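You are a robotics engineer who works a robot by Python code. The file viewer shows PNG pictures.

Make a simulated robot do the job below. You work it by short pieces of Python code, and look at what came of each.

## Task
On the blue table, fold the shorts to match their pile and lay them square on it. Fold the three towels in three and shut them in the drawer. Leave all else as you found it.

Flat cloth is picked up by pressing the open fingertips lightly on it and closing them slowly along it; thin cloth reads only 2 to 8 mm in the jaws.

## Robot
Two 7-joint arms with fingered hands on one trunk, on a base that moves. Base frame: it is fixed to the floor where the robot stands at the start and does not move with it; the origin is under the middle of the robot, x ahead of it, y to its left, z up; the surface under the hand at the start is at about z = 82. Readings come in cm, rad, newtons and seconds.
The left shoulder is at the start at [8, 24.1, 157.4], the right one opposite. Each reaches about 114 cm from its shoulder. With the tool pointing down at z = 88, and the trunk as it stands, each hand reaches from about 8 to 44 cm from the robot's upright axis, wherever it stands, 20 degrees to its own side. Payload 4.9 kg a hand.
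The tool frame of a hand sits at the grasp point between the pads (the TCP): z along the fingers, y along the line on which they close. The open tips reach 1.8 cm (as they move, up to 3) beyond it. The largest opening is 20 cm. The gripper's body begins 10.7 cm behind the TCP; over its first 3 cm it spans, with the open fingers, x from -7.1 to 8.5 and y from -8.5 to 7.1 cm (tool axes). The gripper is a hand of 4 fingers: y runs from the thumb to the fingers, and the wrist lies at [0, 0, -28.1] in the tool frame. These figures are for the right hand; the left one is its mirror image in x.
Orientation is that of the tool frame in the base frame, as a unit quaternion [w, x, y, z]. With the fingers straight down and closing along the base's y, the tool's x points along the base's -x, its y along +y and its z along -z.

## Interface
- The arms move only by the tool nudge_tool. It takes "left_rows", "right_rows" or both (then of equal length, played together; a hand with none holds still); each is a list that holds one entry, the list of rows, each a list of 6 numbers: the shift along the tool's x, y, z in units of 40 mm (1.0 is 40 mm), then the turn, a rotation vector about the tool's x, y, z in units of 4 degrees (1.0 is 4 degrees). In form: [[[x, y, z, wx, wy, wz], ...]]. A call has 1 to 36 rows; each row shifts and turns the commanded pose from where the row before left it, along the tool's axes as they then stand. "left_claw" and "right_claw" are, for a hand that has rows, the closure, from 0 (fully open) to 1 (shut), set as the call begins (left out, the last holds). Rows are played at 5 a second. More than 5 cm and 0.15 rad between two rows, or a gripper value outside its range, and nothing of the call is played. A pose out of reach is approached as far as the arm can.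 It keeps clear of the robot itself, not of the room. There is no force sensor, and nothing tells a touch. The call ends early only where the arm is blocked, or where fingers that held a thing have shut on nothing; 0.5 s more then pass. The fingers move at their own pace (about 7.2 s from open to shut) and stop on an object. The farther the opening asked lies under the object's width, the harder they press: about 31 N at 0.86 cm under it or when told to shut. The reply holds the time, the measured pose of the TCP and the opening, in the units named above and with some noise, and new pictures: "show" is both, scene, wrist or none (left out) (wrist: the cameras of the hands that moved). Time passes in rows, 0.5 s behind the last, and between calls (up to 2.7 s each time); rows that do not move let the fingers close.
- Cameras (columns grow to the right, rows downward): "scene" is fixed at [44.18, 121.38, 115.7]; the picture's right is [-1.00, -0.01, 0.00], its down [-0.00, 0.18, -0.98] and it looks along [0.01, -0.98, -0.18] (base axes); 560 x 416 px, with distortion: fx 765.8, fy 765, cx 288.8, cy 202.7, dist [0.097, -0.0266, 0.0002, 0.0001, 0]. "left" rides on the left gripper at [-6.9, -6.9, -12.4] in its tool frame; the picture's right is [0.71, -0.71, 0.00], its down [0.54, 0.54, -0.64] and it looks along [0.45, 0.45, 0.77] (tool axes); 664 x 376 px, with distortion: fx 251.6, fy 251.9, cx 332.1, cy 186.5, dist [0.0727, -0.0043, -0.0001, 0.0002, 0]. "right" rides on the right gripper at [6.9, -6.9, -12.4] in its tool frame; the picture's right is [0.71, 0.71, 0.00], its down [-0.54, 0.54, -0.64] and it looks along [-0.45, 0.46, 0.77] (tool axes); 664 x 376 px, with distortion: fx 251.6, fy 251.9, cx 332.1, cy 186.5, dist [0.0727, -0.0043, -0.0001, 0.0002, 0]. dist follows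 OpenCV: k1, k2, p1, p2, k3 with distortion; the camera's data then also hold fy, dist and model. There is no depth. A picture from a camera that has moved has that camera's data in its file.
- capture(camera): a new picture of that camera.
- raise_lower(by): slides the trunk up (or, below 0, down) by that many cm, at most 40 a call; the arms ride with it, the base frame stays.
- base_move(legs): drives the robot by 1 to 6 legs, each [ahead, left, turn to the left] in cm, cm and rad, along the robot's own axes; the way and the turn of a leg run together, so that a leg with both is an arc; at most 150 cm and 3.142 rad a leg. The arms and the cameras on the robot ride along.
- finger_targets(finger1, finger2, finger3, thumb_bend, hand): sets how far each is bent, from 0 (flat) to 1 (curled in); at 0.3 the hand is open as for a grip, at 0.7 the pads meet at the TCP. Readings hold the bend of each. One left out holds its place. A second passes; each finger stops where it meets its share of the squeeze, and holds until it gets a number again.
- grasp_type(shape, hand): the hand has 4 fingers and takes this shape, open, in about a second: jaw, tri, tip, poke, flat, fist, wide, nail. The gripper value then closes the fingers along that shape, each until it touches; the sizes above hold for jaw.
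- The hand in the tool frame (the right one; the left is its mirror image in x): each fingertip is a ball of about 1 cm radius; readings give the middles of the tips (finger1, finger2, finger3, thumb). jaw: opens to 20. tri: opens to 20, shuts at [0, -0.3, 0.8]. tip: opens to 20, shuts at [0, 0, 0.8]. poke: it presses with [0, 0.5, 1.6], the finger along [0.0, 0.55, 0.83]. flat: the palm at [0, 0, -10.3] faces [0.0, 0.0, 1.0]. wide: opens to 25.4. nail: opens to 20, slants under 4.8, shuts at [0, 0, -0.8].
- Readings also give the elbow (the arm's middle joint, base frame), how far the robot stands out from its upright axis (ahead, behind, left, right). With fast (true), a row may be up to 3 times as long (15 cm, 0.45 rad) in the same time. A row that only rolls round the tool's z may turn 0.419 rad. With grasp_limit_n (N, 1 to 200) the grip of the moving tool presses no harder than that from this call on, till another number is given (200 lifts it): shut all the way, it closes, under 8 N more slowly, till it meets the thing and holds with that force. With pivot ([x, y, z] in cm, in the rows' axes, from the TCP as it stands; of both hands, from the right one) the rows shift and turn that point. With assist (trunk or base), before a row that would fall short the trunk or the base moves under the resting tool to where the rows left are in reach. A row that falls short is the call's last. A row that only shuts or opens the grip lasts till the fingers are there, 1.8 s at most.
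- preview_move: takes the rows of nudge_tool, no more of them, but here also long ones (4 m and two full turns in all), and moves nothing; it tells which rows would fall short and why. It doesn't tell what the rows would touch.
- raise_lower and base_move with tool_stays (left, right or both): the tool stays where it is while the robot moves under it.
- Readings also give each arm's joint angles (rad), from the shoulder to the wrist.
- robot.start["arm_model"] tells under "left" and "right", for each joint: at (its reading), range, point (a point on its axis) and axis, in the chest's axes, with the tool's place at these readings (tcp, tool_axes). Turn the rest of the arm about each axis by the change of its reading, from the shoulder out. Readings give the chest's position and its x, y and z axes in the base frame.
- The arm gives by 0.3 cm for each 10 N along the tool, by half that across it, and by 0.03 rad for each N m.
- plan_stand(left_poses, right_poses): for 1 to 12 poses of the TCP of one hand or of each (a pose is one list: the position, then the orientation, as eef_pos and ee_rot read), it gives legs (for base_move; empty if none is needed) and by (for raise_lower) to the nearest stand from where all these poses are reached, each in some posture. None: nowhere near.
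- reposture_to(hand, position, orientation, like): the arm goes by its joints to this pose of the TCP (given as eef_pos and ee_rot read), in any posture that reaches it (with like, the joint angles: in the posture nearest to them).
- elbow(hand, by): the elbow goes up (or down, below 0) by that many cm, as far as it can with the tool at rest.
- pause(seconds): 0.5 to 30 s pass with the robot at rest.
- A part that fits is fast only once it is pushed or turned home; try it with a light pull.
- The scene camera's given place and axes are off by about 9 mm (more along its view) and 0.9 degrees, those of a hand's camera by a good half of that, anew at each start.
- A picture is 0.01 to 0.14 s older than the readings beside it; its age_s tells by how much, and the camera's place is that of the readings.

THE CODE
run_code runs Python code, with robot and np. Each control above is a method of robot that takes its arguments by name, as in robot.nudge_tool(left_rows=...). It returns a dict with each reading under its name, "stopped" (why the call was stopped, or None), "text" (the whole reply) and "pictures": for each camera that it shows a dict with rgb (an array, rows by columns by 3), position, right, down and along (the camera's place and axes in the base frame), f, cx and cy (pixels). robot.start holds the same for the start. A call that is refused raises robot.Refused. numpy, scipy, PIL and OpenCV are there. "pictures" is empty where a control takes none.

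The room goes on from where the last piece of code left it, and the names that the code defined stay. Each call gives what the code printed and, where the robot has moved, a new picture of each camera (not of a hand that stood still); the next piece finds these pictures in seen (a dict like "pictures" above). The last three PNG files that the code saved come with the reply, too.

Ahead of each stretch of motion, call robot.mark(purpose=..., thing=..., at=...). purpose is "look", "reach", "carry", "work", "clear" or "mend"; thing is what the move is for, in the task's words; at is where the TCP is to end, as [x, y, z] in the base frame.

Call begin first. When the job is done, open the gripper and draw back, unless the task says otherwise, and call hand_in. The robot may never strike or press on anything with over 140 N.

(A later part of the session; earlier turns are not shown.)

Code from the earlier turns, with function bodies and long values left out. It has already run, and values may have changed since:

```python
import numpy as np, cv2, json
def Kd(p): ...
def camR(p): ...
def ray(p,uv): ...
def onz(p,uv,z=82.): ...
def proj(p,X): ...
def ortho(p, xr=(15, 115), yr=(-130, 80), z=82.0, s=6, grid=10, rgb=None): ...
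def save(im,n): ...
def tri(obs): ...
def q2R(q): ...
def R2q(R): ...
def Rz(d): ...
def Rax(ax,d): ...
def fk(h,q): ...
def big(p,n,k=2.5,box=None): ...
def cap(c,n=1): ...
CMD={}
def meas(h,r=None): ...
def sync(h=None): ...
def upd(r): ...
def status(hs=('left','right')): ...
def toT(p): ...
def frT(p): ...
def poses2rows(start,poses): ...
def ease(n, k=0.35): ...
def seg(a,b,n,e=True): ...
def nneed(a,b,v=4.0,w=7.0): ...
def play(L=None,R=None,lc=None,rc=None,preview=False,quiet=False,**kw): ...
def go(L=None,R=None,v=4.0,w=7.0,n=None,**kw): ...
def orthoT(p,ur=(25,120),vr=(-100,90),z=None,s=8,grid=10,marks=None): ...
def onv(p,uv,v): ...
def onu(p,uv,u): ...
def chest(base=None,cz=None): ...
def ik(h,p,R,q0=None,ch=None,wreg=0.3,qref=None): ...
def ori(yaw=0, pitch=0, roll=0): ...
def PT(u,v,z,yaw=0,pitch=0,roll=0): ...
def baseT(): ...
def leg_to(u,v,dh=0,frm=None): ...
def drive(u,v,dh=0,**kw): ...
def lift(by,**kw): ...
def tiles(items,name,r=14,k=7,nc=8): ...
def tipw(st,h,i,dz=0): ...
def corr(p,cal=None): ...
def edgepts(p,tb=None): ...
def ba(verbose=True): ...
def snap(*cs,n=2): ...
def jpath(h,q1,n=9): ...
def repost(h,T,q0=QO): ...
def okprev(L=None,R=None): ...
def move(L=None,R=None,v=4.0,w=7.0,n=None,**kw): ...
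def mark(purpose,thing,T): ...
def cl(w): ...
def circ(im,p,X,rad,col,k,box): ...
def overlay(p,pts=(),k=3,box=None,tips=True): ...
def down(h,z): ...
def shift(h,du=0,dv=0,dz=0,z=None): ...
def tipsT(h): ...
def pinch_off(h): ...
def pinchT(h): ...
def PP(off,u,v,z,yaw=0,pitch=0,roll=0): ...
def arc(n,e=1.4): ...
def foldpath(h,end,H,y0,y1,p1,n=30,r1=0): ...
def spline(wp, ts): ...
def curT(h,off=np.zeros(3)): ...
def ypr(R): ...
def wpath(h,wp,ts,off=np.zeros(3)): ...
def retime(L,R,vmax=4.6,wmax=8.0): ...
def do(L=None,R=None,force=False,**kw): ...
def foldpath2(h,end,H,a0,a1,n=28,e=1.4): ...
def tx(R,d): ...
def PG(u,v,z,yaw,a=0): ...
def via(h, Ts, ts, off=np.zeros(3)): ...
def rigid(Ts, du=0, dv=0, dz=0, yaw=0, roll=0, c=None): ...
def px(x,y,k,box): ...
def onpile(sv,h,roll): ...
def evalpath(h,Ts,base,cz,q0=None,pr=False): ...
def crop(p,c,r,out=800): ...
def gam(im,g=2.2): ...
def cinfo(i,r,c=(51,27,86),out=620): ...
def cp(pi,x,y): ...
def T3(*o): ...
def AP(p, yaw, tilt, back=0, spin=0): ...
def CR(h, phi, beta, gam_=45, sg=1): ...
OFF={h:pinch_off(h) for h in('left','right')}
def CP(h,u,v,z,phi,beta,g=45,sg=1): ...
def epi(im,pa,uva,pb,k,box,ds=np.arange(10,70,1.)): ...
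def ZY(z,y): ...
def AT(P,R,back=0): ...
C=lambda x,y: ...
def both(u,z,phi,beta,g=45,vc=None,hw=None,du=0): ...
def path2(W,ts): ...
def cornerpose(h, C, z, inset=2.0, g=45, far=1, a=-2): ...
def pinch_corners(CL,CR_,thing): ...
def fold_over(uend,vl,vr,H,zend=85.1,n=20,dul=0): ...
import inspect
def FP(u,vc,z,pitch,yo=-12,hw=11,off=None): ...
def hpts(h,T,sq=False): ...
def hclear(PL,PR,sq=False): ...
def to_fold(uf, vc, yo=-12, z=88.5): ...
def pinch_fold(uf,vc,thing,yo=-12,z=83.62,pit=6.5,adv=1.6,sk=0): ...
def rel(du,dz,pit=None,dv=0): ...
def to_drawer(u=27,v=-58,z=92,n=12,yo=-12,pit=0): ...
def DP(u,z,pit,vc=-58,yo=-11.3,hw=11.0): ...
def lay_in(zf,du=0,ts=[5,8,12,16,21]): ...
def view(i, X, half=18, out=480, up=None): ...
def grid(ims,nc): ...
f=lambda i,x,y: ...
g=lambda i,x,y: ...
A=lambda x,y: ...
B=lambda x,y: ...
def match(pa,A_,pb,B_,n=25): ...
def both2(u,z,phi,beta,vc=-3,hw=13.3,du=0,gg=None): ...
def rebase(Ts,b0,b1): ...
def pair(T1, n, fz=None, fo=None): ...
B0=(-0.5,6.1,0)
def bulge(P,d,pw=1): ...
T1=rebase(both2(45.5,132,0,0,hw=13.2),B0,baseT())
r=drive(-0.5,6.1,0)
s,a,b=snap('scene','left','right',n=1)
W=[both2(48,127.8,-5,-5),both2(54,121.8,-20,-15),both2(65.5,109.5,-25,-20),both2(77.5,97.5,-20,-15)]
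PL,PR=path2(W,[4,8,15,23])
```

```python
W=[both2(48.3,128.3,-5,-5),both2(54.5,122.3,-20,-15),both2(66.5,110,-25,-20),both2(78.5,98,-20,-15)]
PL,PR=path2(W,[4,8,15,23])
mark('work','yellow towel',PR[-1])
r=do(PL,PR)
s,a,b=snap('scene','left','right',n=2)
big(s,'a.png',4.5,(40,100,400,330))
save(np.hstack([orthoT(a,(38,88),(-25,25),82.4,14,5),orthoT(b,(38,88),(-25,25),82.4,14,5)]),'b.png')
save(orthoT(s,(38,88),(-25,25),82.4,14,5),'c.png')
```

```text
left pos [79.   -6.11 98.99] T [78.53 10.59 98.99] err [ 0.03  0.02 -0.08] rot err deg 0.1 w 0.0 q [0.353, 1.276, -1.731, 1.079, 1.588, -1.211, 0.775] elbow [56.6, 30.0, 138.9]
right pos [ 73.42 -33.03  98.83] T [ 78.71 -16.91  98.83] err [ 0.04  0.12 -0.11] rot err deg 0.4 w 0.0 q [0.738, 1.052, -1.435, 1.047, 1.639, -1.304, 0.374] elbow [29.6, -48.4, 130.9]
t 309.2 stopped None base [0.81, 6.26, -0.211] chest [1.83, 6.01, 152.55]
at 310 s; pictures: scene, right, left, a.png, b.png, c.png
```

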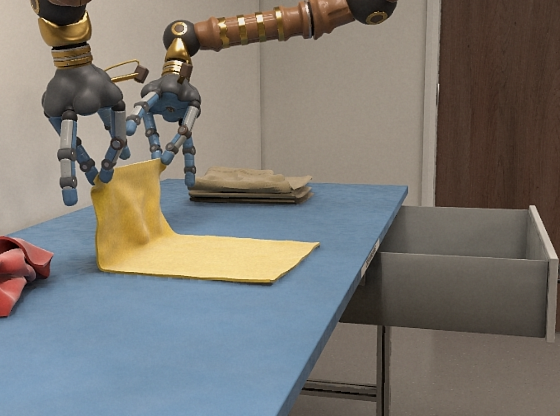

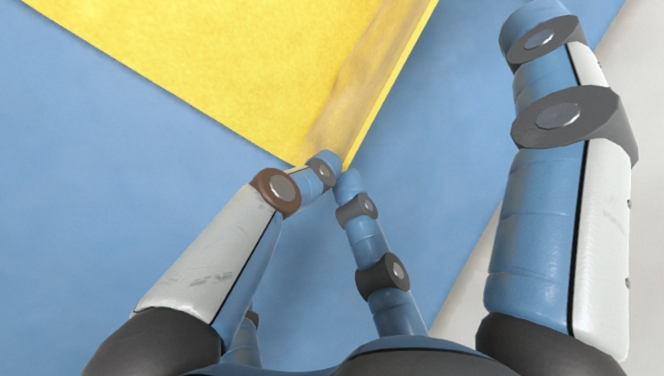

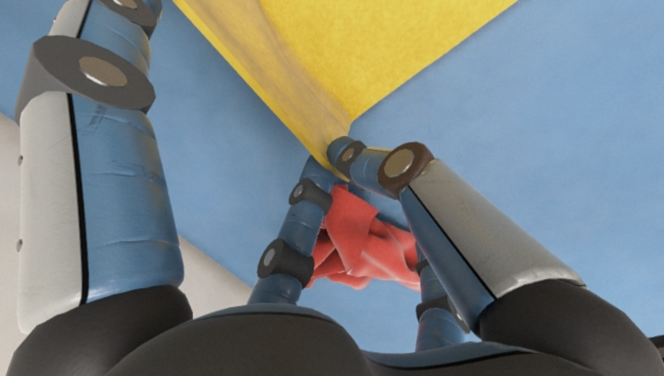

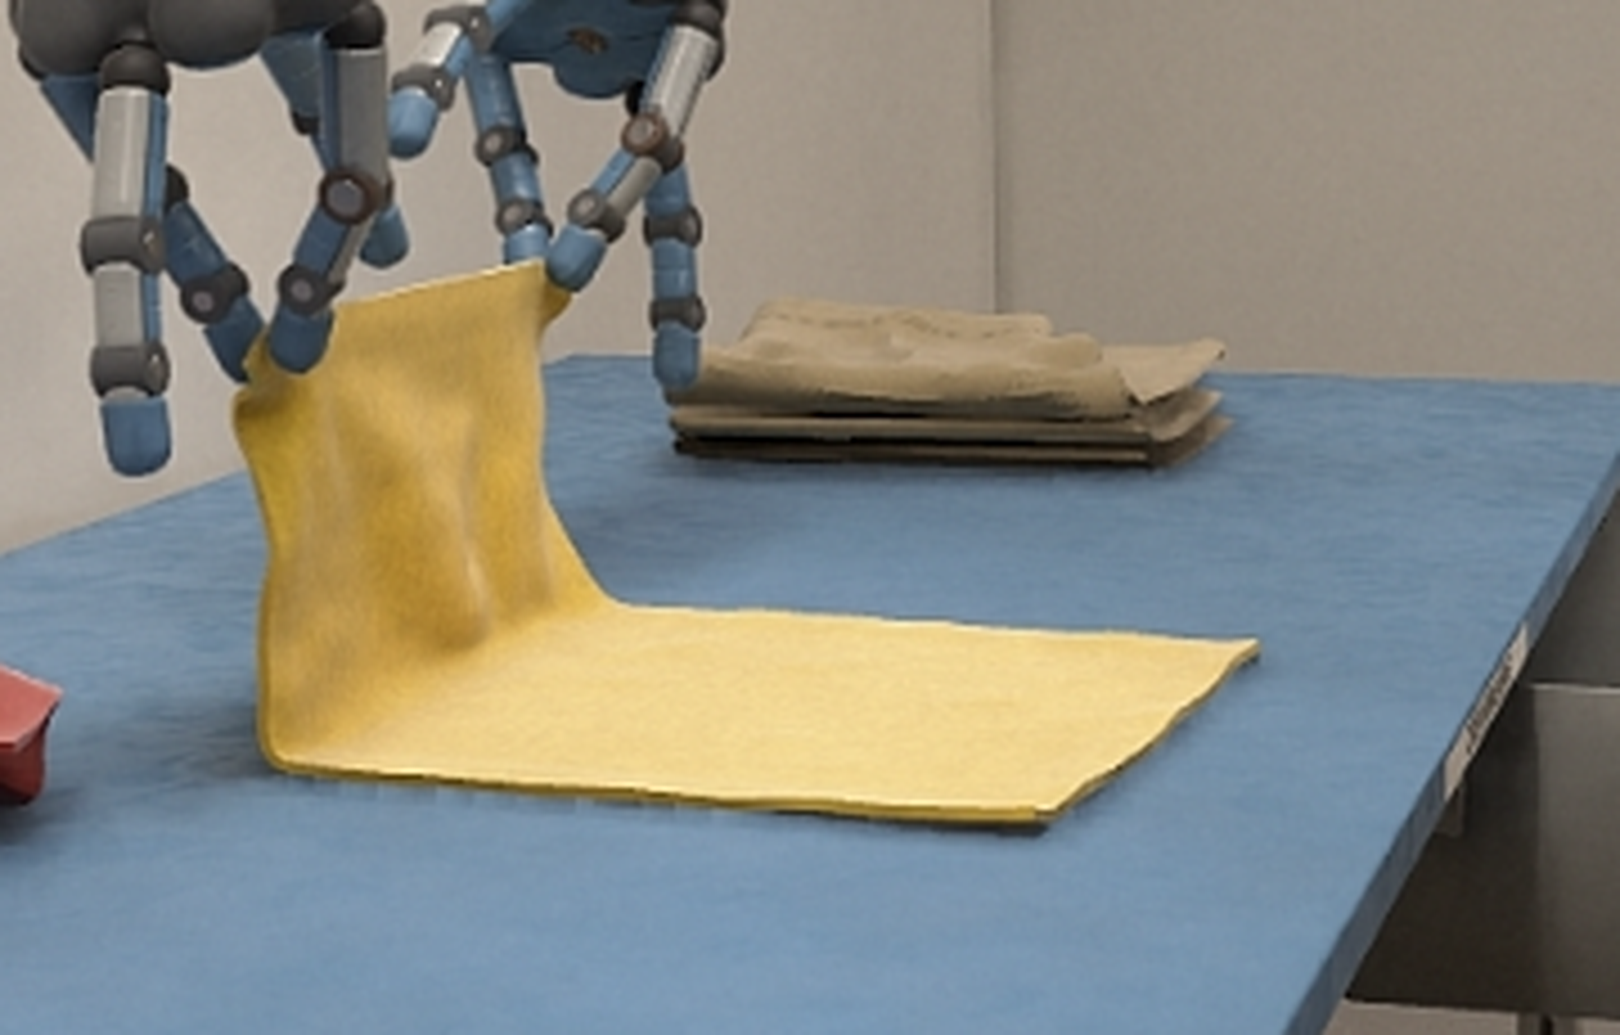

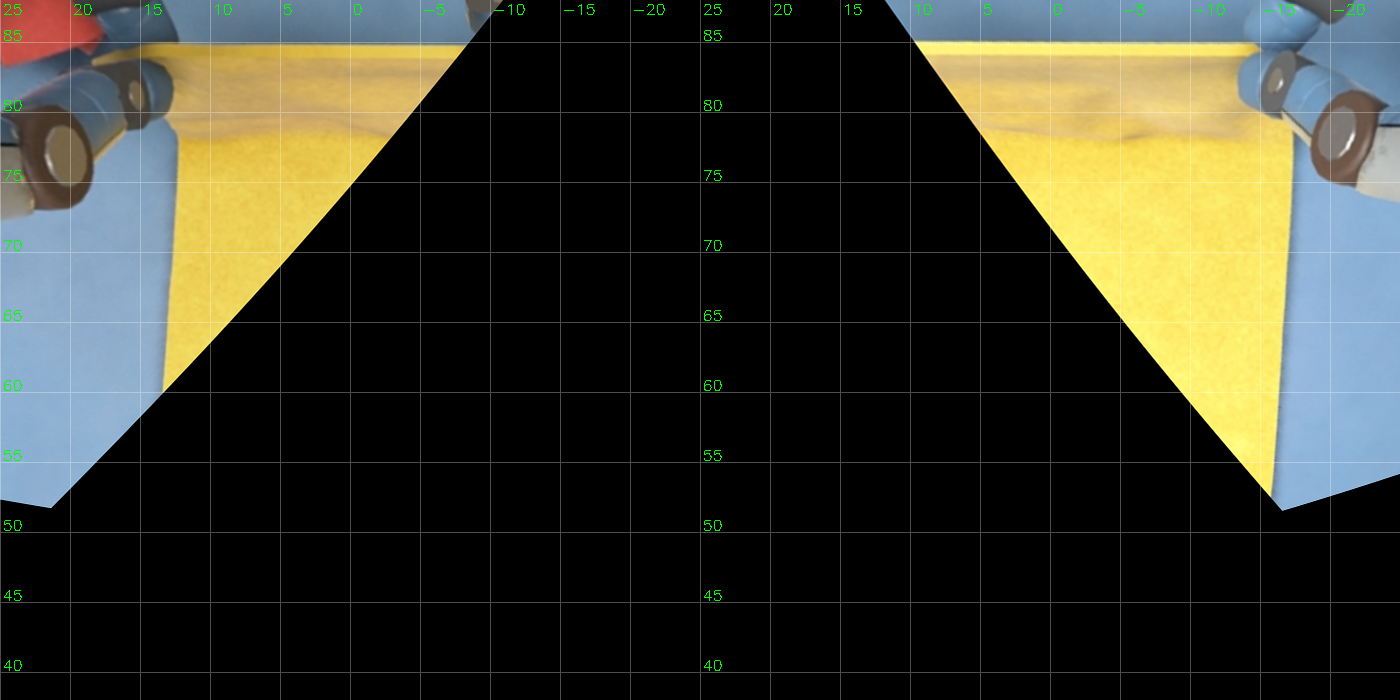

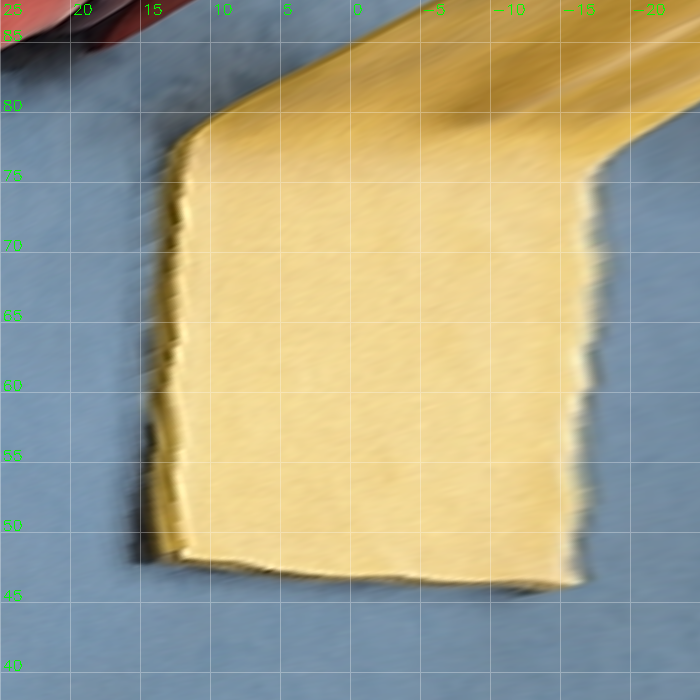

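```python
uf=67.4
W=[both2(75,97.2,10,5,-2.8,13.3,.3),both2(70.2,93.2,45,30,-2.5,13.3,.6),both2(uf+.6,87.6,80,58,-2.2,13.3,.8),both2(uf,84.8,90,65,-2.1,13.3,.8)]
PL,PR=path2(W,[5,10,16,20])
print(hclear(PL,PR,True).min(),hclear(PL,PR)[-1],evalpath('left',PL[::2],None,None),evalpath('right',PR[::2],None,None))
mark('work','yellow towel',PR[-1])
r=do(PL,PR)
s,a,b=snap('scene','left','right',n=2)
big(s,'a.png',6,(70,190,340,300))
save(np.hstack([orthoT(a,(48,88),(-25,25),83,14,5),orthoT(b,(48,88),(-25,25),83,14,5)]),'b.png')
save(orthoT(s,(38,88),(-25,25),82.4,14,5),'c.png')
```

```text
5.0 4.1 (np.float64(0.78), np.float64(0.0)) (np.float64(0.64), np.float64(0.0))
left pos [68.62 -3.12 85.76] T [67.75 11.33 85.76] err [ 0.06 -0.04  0.  ] rot err deg 0.2 w 0.0 q [0.543, 1.141, -2.119, 1.618, 0.571, -0.956, 1.37] elbow [52.6, 37.7, 132.0]
right pos [ 61.66 -29.09  85.96] T [ 66.39 -15.52  85.96] err [0.06 0.11 0.01] rot err deg 0.3 w 0.0 q [1.148, 0.869, -1.923, 1.674, 0.754, -0.944, 0.148] elbow [14.2, -50.61, 122.6]
t 314.2 stopped None base [0.81, 6.26, -0.211] chest [1.51, 6.11, 152.55]
at 314 s; pictures: scene, right, left, a.png, b.png, c.png
```

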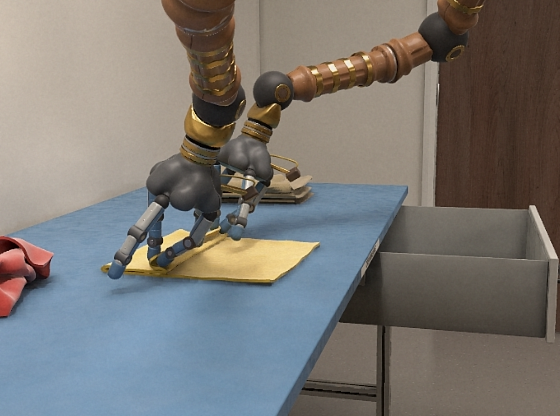

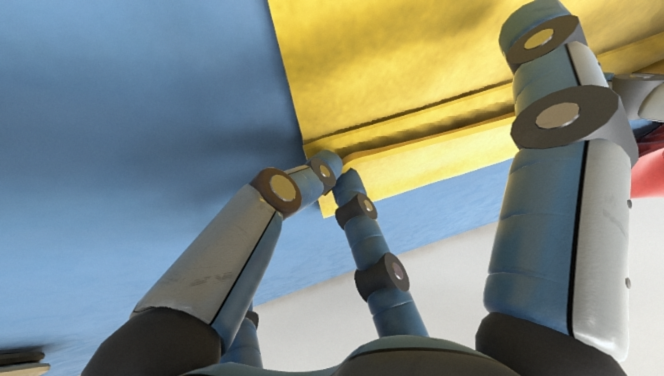

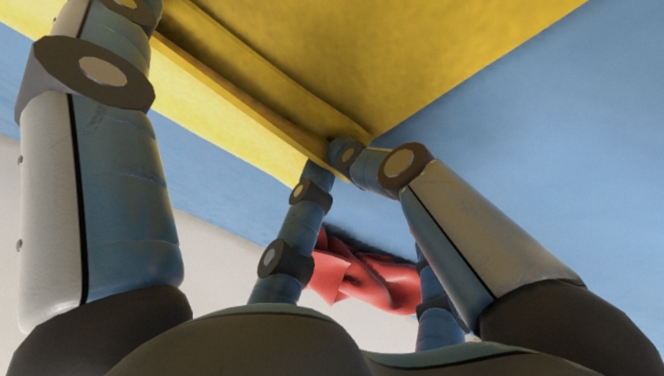

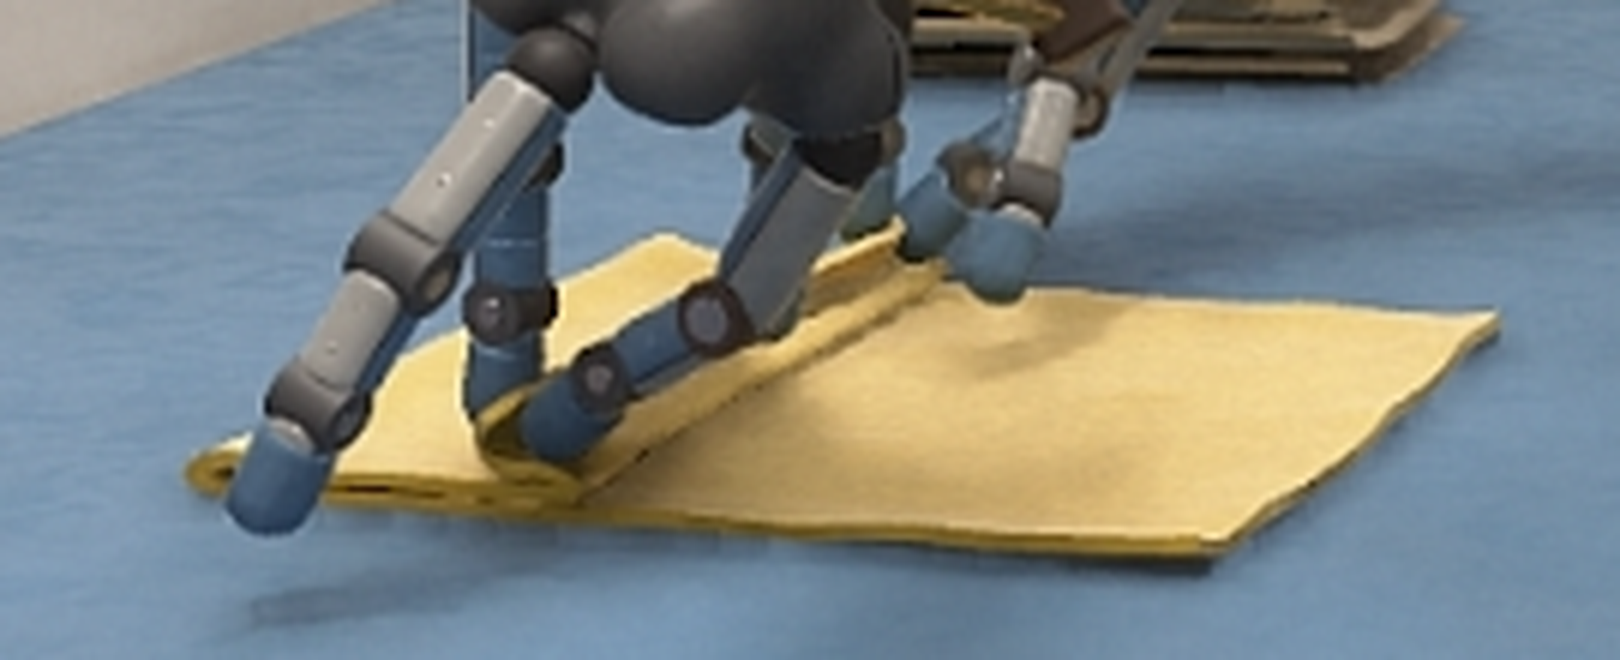

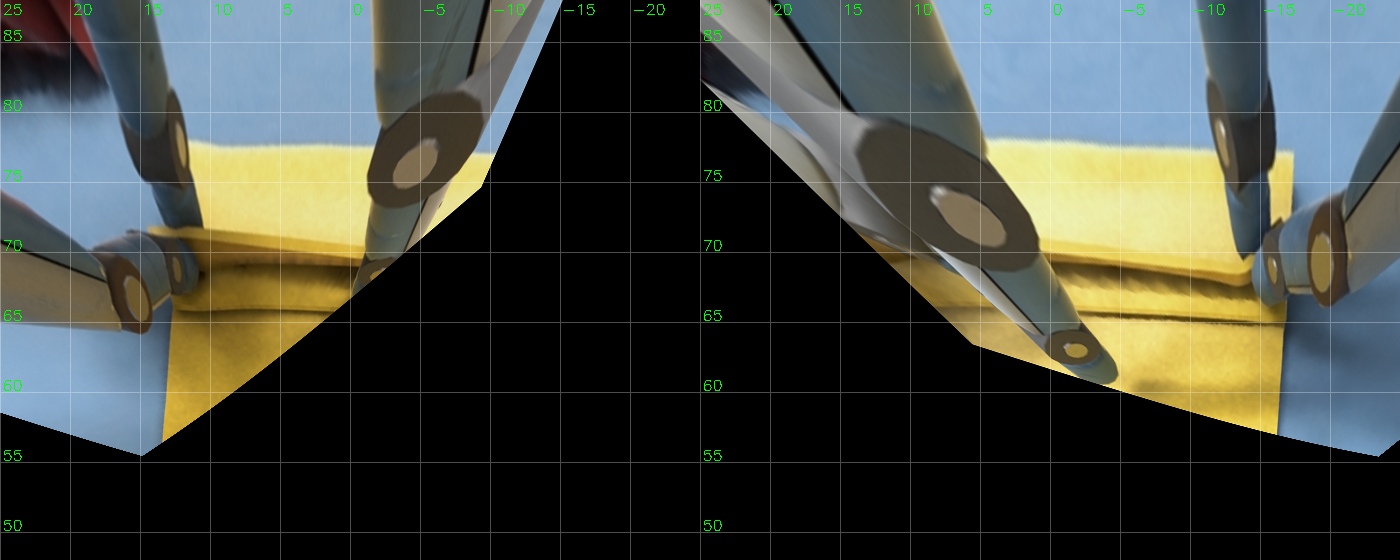

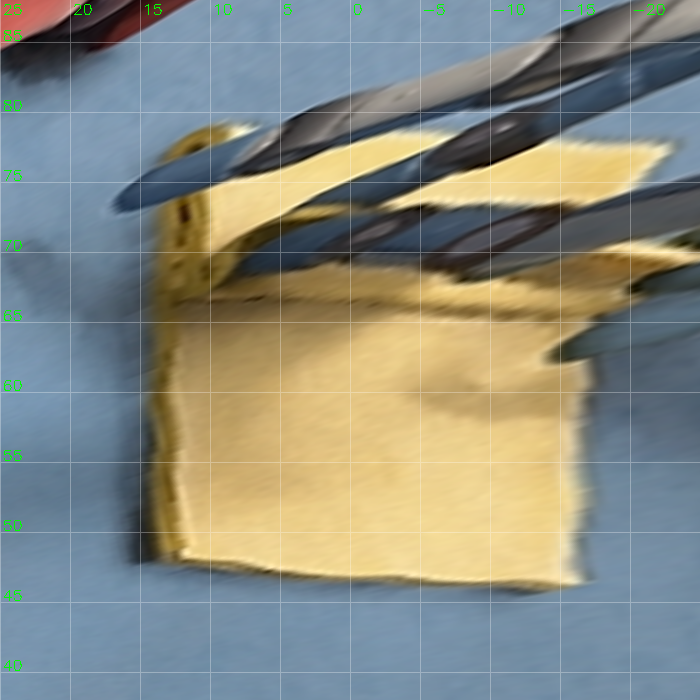

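```python
def b2(u,z,phi,beta,vc): return both2(u,z,phi,beta,vc,13.3,.9)
W=[b2(69.5,91,60,45,-2.3),b2(75.5,97.8,20,20,-2.7),b2(82.6,98,5,12,-3.1),b2(82,95.8,8,12,-3.1)]
PL,PR=path2(W,[5,10,15,18])
print(hclear(PL,PR,True).min(),evalpath('left',PL[::2],None,None),evalpath('right',PR[::2],None,None))
mark('mend','yellow towel',PR[-1])
r=do(PL,PR)
s,a,b=snap('scene','left','right',n=2)
big(s,'a.png',6,(60,150,340,300))
save(np.hstack([orthoT(a,(48,88),(-25,25),82.4,14,5),orthoT(b,(48,88),(-25,25),82.4,14,5)]),'b.png')
save(orthoT(s,(38,88),(-25,25),82.4,14,5),'c.png')
```

```text
5.3 (np.float64(0.58), np.float64(0.0)) (np.float64(0.48), np.float64(0.0))
left pos [83.32 -7.15 96.84] T [82.97 10.47 96.84] err [ 0.07 -0.01 -0.03] rot err deg 0.4 w 0.0 q [0.22, 1.255, -1.702, 0.787, 1.656, -1.197, 0.499] elbow [56.2, 24.3, 138.0]
right pos [ 76.24 -33.73  96.66] T [ 81.62 -17.    96.66] err [ 0.24  0.04 -0.08] rot err deg 0.3 w 0.0 q [0.534, 1.098, -1.393, 0.67, 1.754, -1.361, -0.106] elbow [35.8, -43.2, 132.7]
t 318.2 stopped None base [0.81, 6.26, -0.211] chest [1.78, 6.04, 152.45]
at 319 s; pictures: scene, right, left, a.png, b.png, c.png
```

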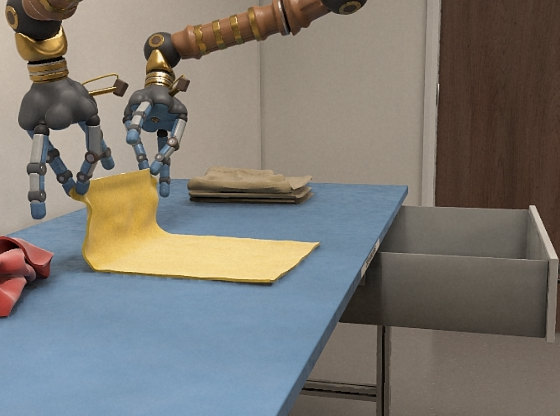

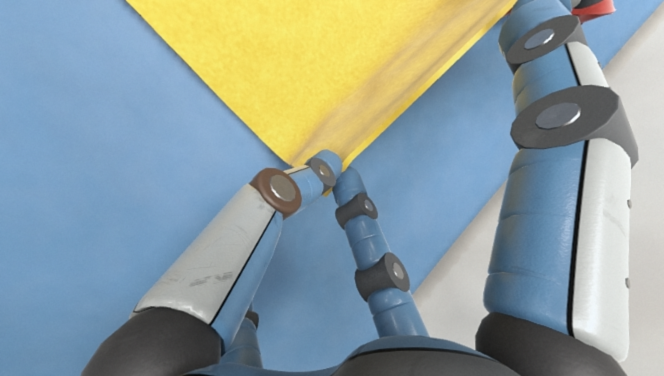

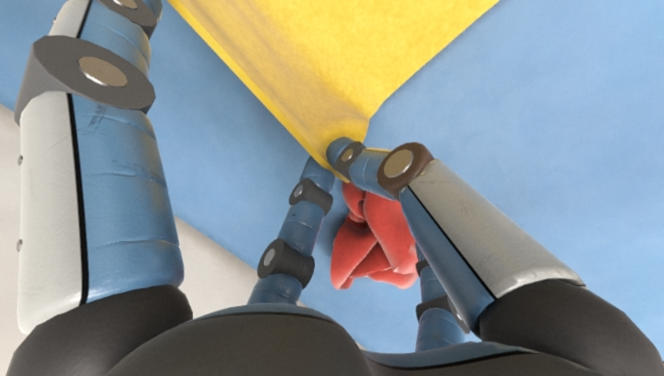

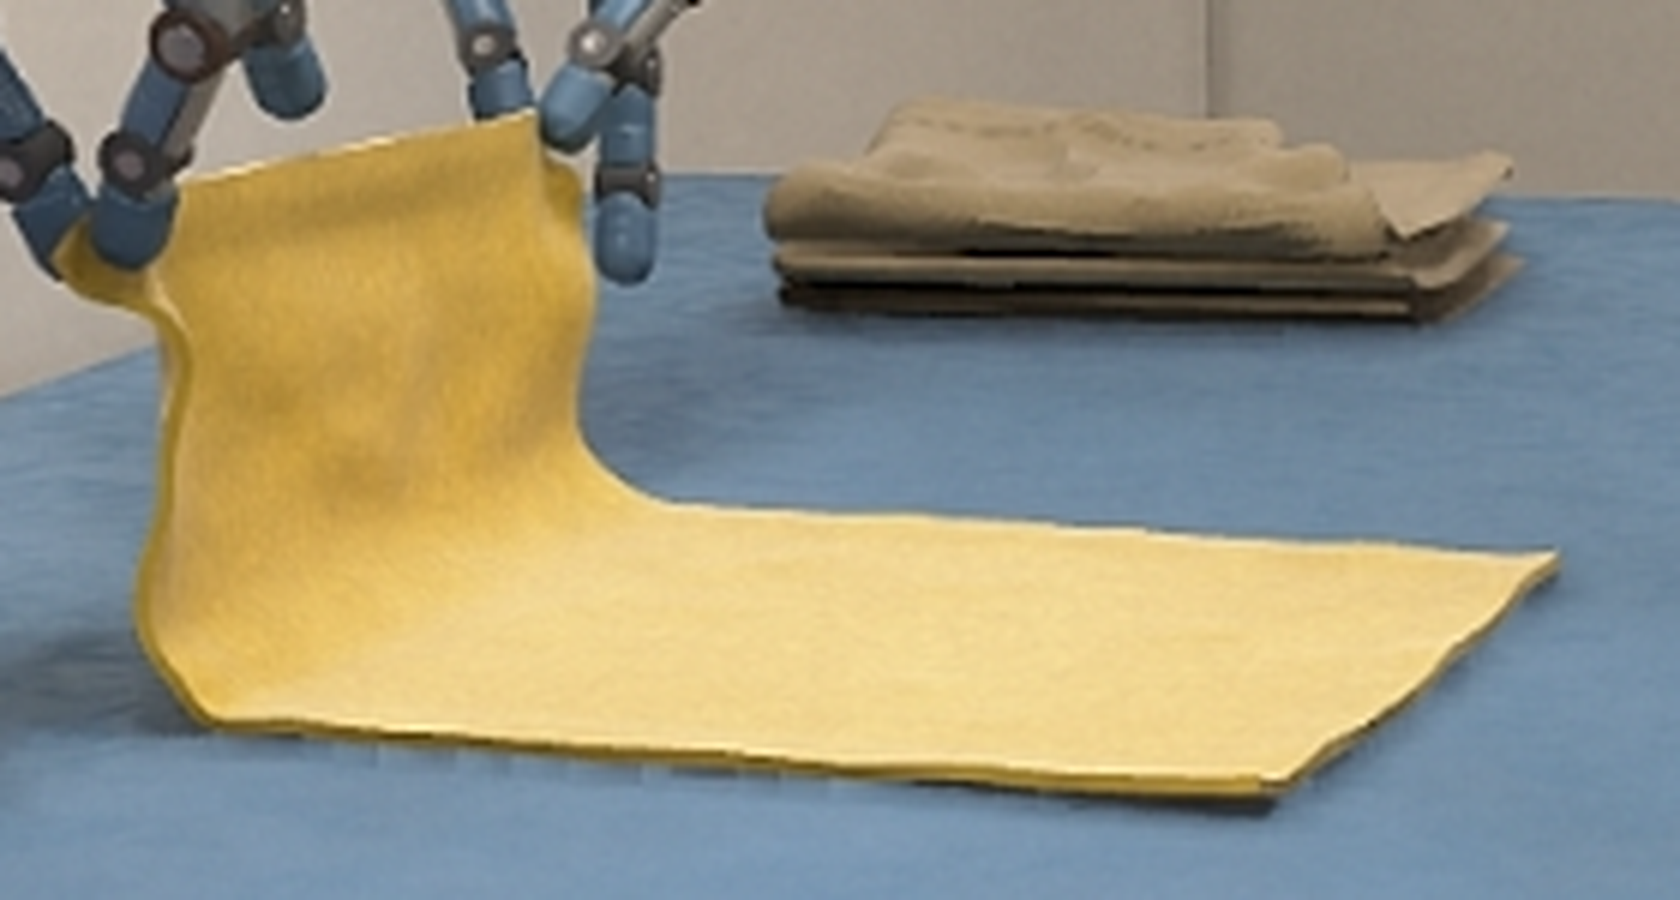

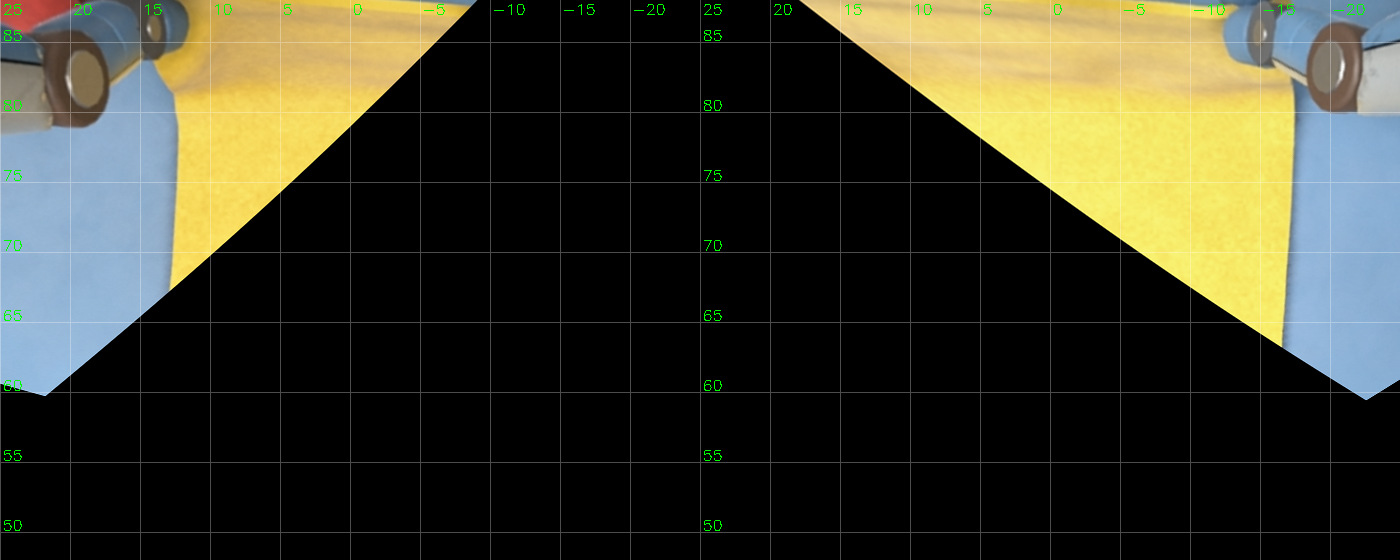

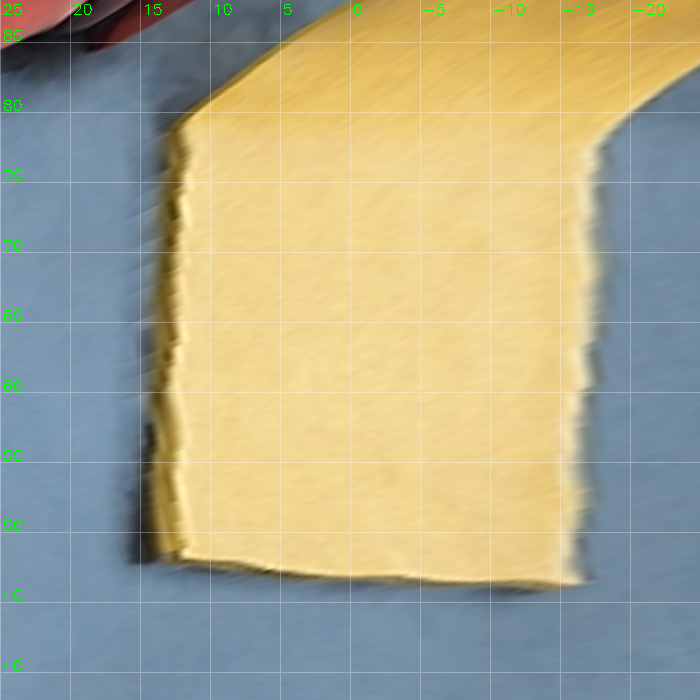

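```python
W=[b2(81.3,93.4,15,17,-3),b2(77,91.4,48,36,-2.8),b2(71.5,88.6,76,56,-2.4),b2(66.7,85.2,90,65,-2.0)]
PL,PR=path2(W,[4,9,14,19])
mark('work','yellow towel',PR[-1])
r=do(PL,PR)
s,a,b=snap('scene','left','right',n=2)
big(s,'a.png',6,(70,190,340,300))
save(np.hstack([orthoT(a,(48,88),(-25,25),83,14,5),orthoT(b,(48,88),(-25,25),83,14,5)]),'b.png')
save(orthoT(s,(38,88),(-25,25),82.4,14,5),'c.png')
```

```text
left pos [68.13 -2.93 86.14] T [67.23 11.42 86.14] err [ 0.14 -0.07 -0.02] rot err deg 0.2 w 0.0 q [0.532, 1.171, -2.145, 1.641, 0.572, -0.955, 1.421] elbow [53.2, 37.5, 133.0]
right pos [ 60.88 -28.97  86.27] T [ 65.6  -15.56  86.27] err [ 0.04 -0.03 -0.08] rot err deg 0.1 w 0.0 q [1.166, 0.887, -1.948, 1.702, 0.754, -0.934, 0.164] elbow [13.7, -51.2, 123.0]
t 322.9 stopped None base [0.81, 6.26, -0.211] chest [1.47, 6.1, 152.5]
at 323 s; pictures: scene, right, left, a.png, b.png, c.png
```

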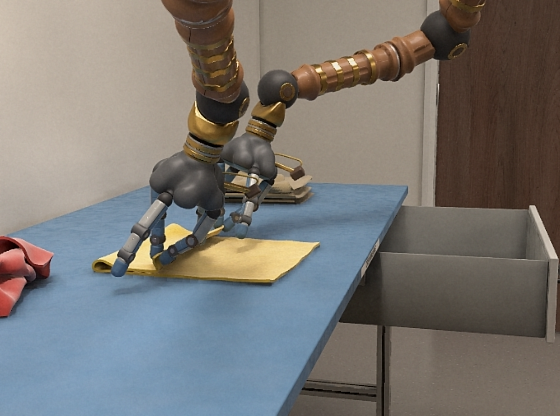

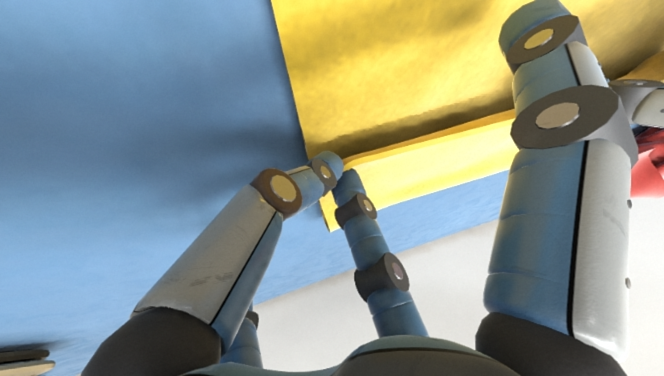

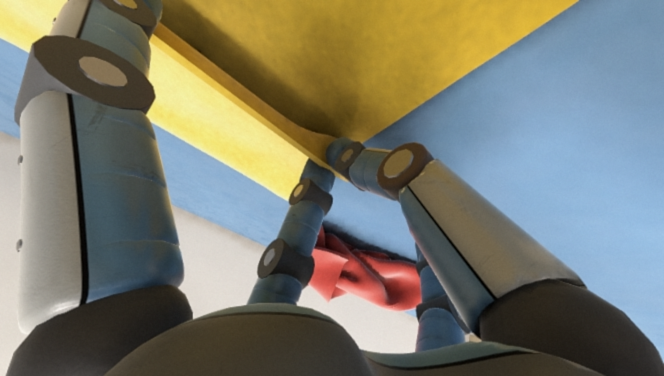

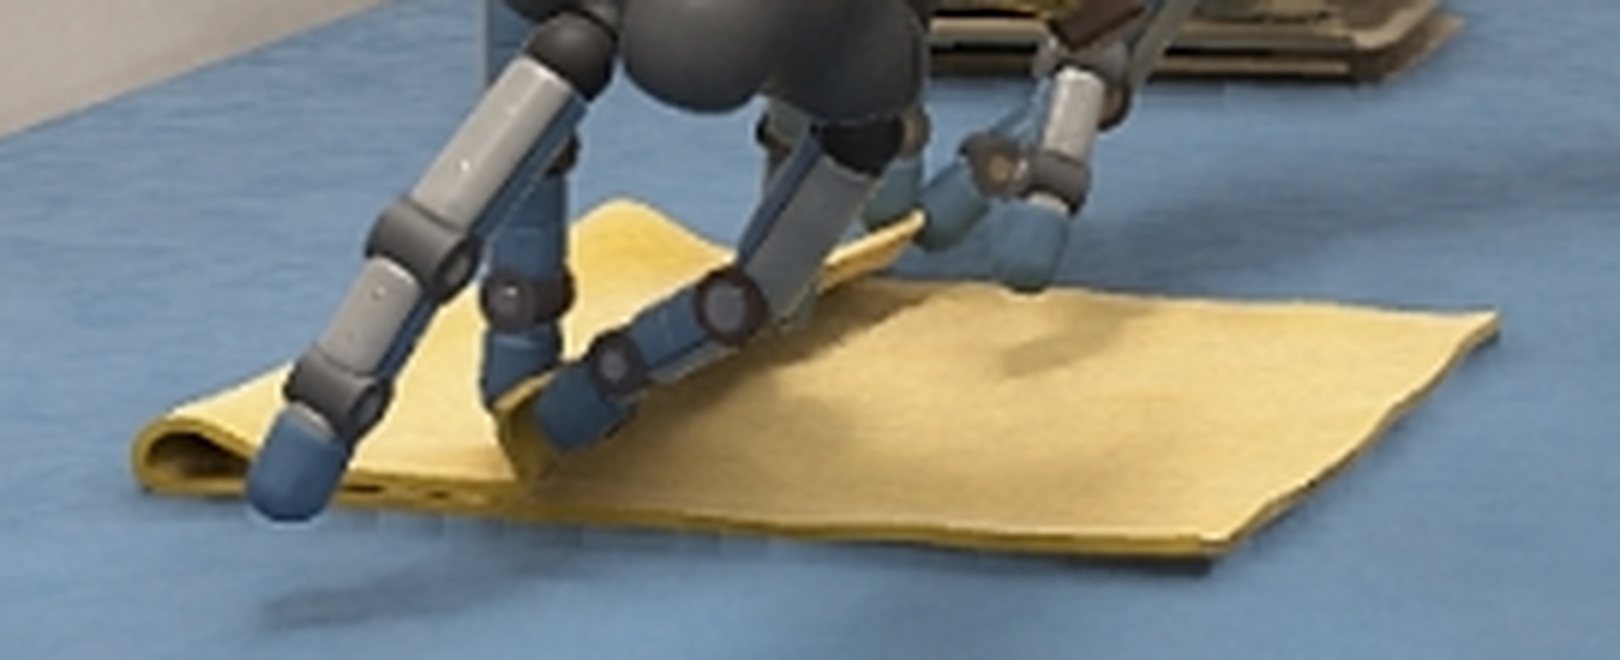

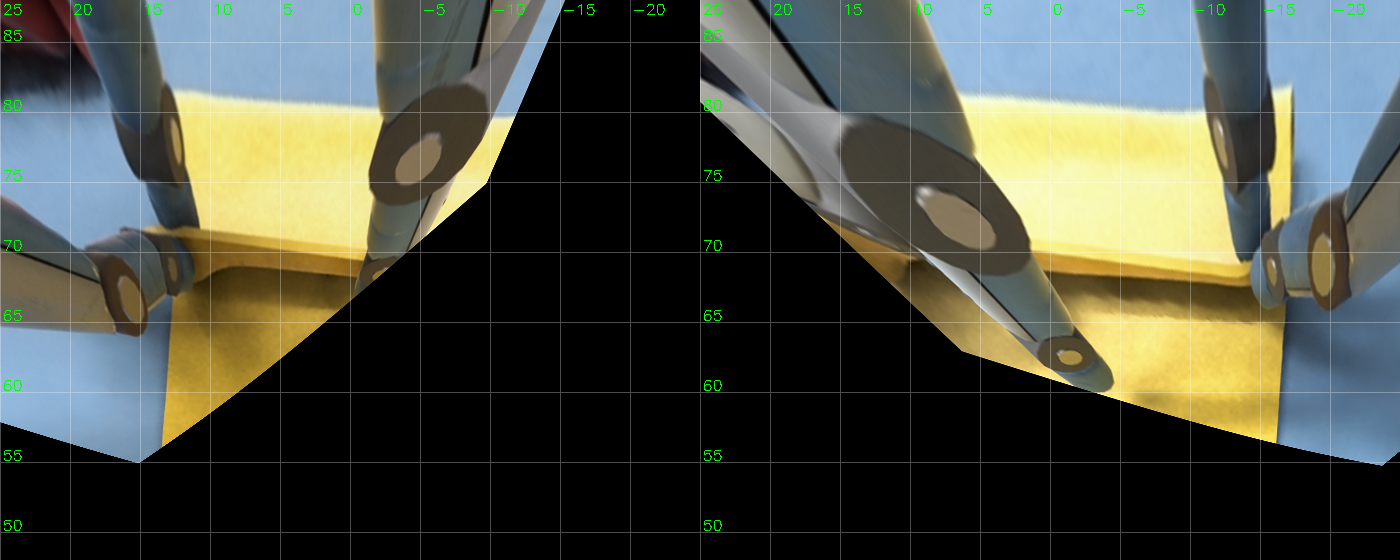

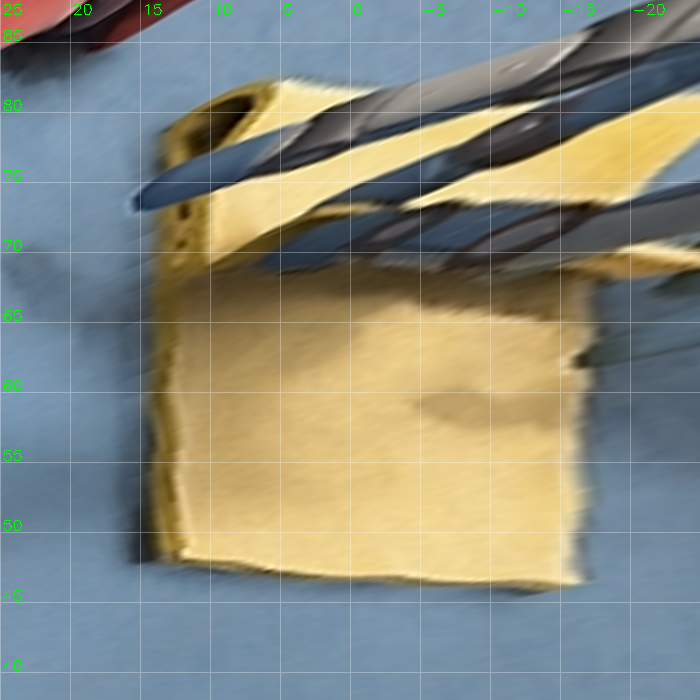

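```python
def cpose(h,C,z,sk=0,inset=2.0,a=-2):
    yaw=(-45 if h=='left' else 45)+sk; d=np.array([np.cos(np.radians(yaw)),np.sin(np.radians(yaw))])
    return PG(*(np.array(C[:2])+inset*d),z,yaw,a)
def to_corners(CL,CR_,sk,thing):
    P=[]
    for h,C in(('left',CL),('right',CR_)):
        P.append(via(h,[shift(h,du=-.6,dz=1.0),shift(h,du=-2,dz=3.6),cpose(h,C,89,sk)],[6,9,17]))
    print(hclear(*P).min()); mark('reach',thing,P[1][-1])
    return do(*P,lc=cl(4),rc=cl(4))
r=to_corners((48.2,13.9),(46.1,-15.5),-3.5,'yellow towel')
s,a,b=snap('scene','left','right',n=2)
big(s,'a.png',6,(70,190,340,300))
save(np.hstack([orthoT(a,(40,88),(-25,25),82.5,16,5),orthoT(b,(40,88),(-25,25),82.5,16,5)]),'b.png')
```

```text
2.1
left pos [51.12  1.79 88.86] T [49.61 12.47 88.86] err [ 0.1   0.04 -0.14] rot err deg 0.4 w 4.03 q [0.442, 1.407, -2.313, 1.908, 1.051, -0.935, 0.869] elbow [57.1, 35.1, 142.4]
right pos [ 43.6  -23.71  88.93] T [ 47.6  -14.04  88.93] err [ 0.03  0.13 -0.07] rot err deg 0.3 w 4.05 q [1.15, 0.986, -2.115, 2.03, 0.784, -1.395, 0.382] elbow [14.5, -53.5, 126.0]
t 328.1 stopped None base [0.81, 6.26, -0.211] chest [1.47, 6.11, 152.42]
at 328 s; pictures: scene, right, left, a.png, b.png
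```

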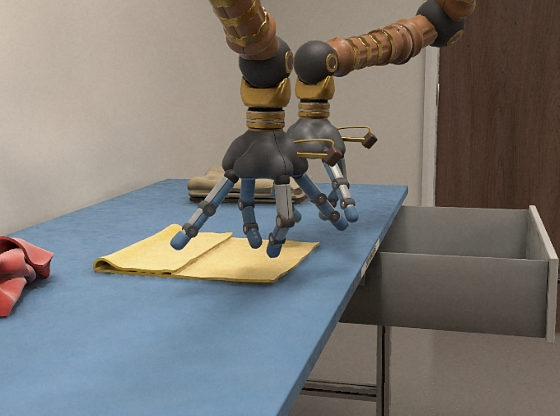

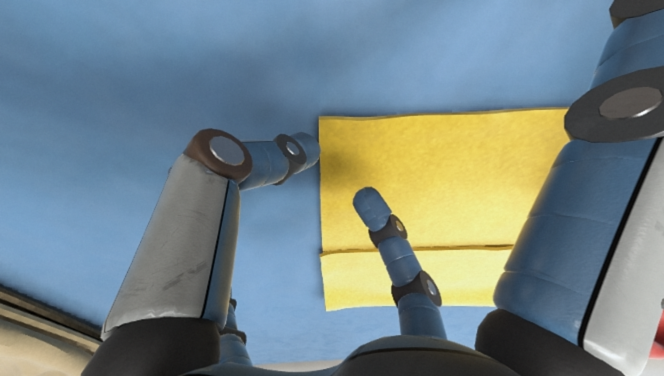

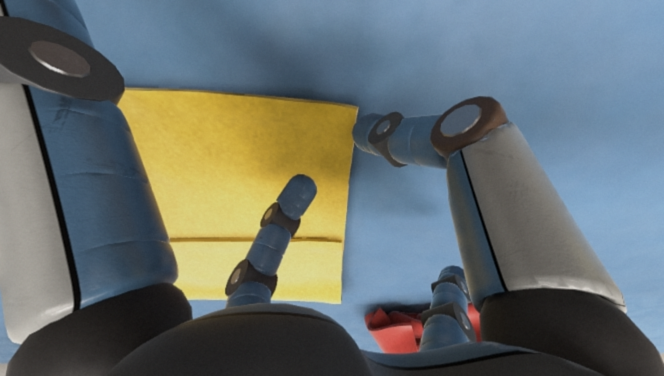

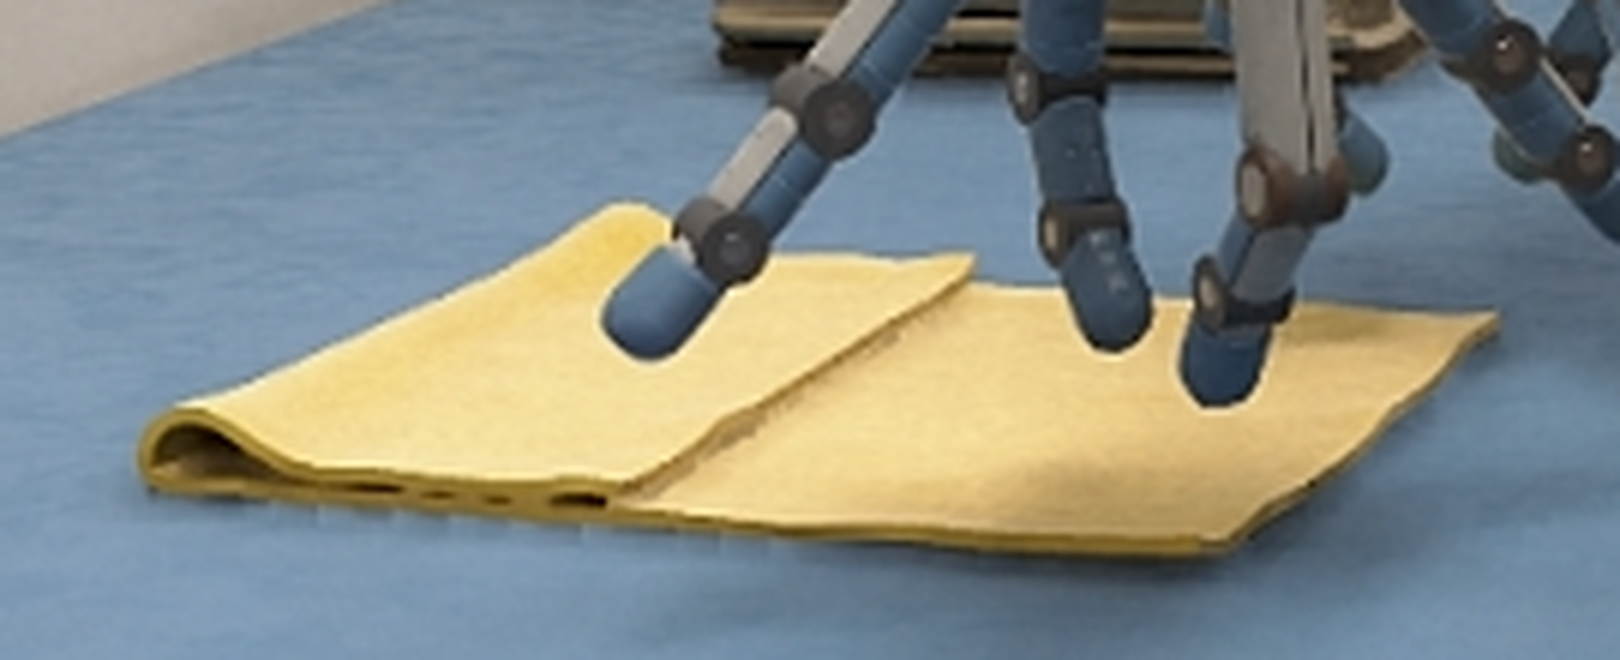

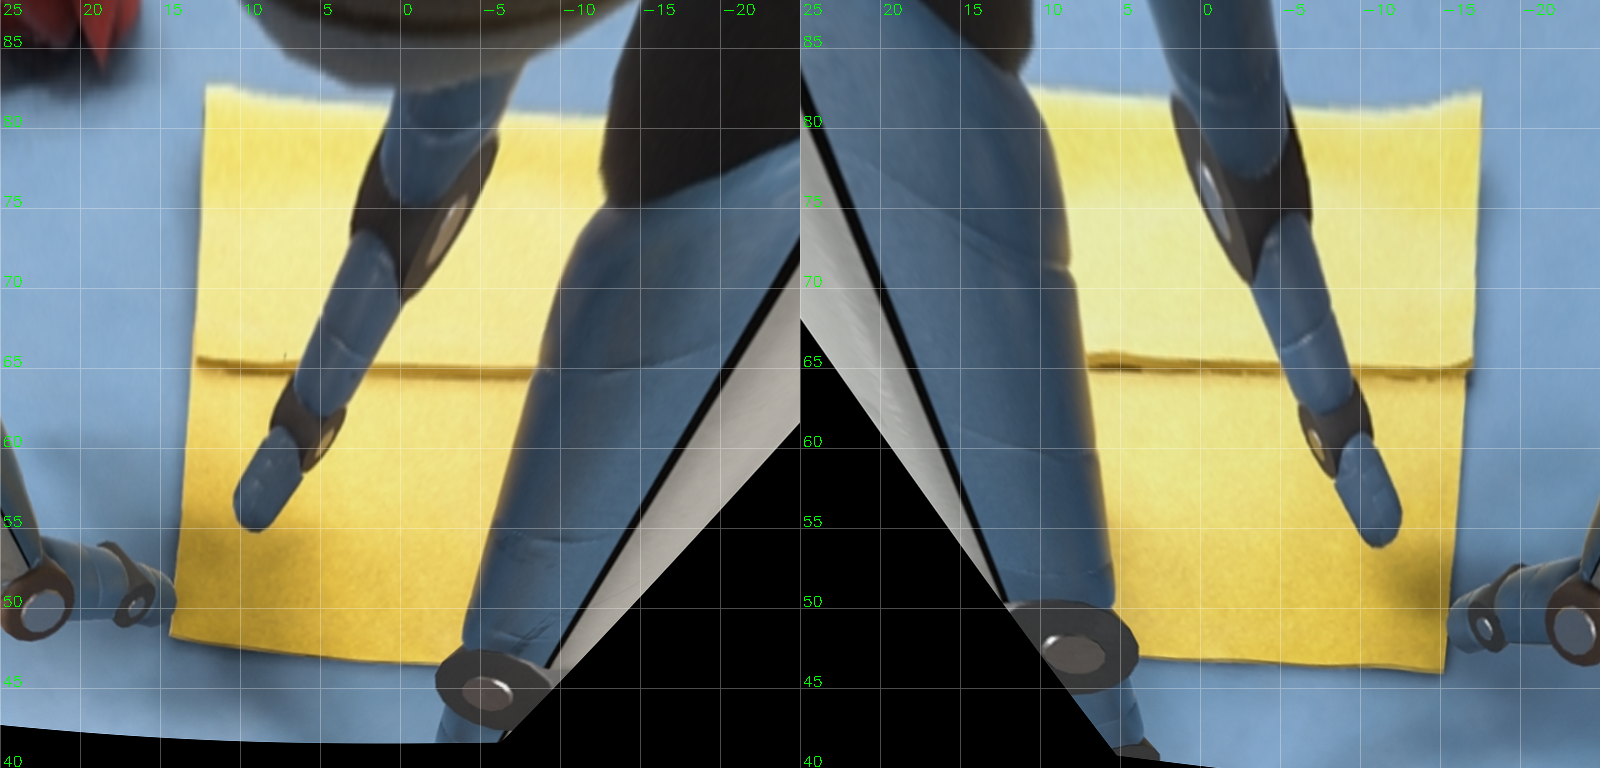

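```python
def pinch_corners2(CL,CR_,sk,thing):
    TL=cpose('left',CL,83.95,sk);TR=cpose('right',CR_,83.95,sk)
    mark('reach',thing,TR)
    r=move(TL,TR,n=7,quiet=True); print(tipsT('left'),tipsT('right'))
    r=play(seg(CMD['left'],shift('left',dz=-.1),9),seg(CMD['right'],shift('right',dz=-.1),9),lc=1,rc=1)
    print(tipsT('left'),tipsT('right'))
    for h in OFF: OFF[h]=pinch_off(h)
    s,a,b=snap('scene','left','right',n=2)
    save(gam(np.hstack([overlay(a,[],4,(230,70,450,240),False),overlay(b,[],4,(214,70,434,240),False)]),1.0),'a.png')
    big(s,'b.png',6,(140,190,380,310))
pinch_corners2((48.1,14.35),(45.9,-15.2),-3,'yellow towel')
```

```text
[[51.5, 10.71, 83.42], [47.6, 15.14, 83.08]] [[49.61, -11.65, 83.31], [45.23, -15.67, 83.13]]
left pos [51.13  2.27 83.81] T [49.52 12.94 83.81] err [ 0.09  0.06 -0.04] rot err deg 0.4 w 0.78 q [0.475, 1.281, -2.313, 1.808, 0.984, -0.946, 0.81] elbow [55.3, 36.1, 137.1]
right pos [ 43.43 -23.33  83.9 ] T [ 47.36 -13.71  83.9 ] err [0.   0.16 0.05] rot err deg 0.2 w 0.69 q [1.141, 0.937, -2.168, 1.925, 0.733, -1.314, 0.351] elbow [14.3, -52.0, 124.2]
t 334.0 stopped None base [0.81, 6.26, -0.211] chest [1.43, 6.13, 152.5]
[[50.72, 11.6, 83.27], [49.35, 13.08, 83.1]] [[48.43, -12.56, 83.49], [47.56, -13.46, 83.54]]
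at 334 s; pictures: scene, right, left, a.png, b.png
```

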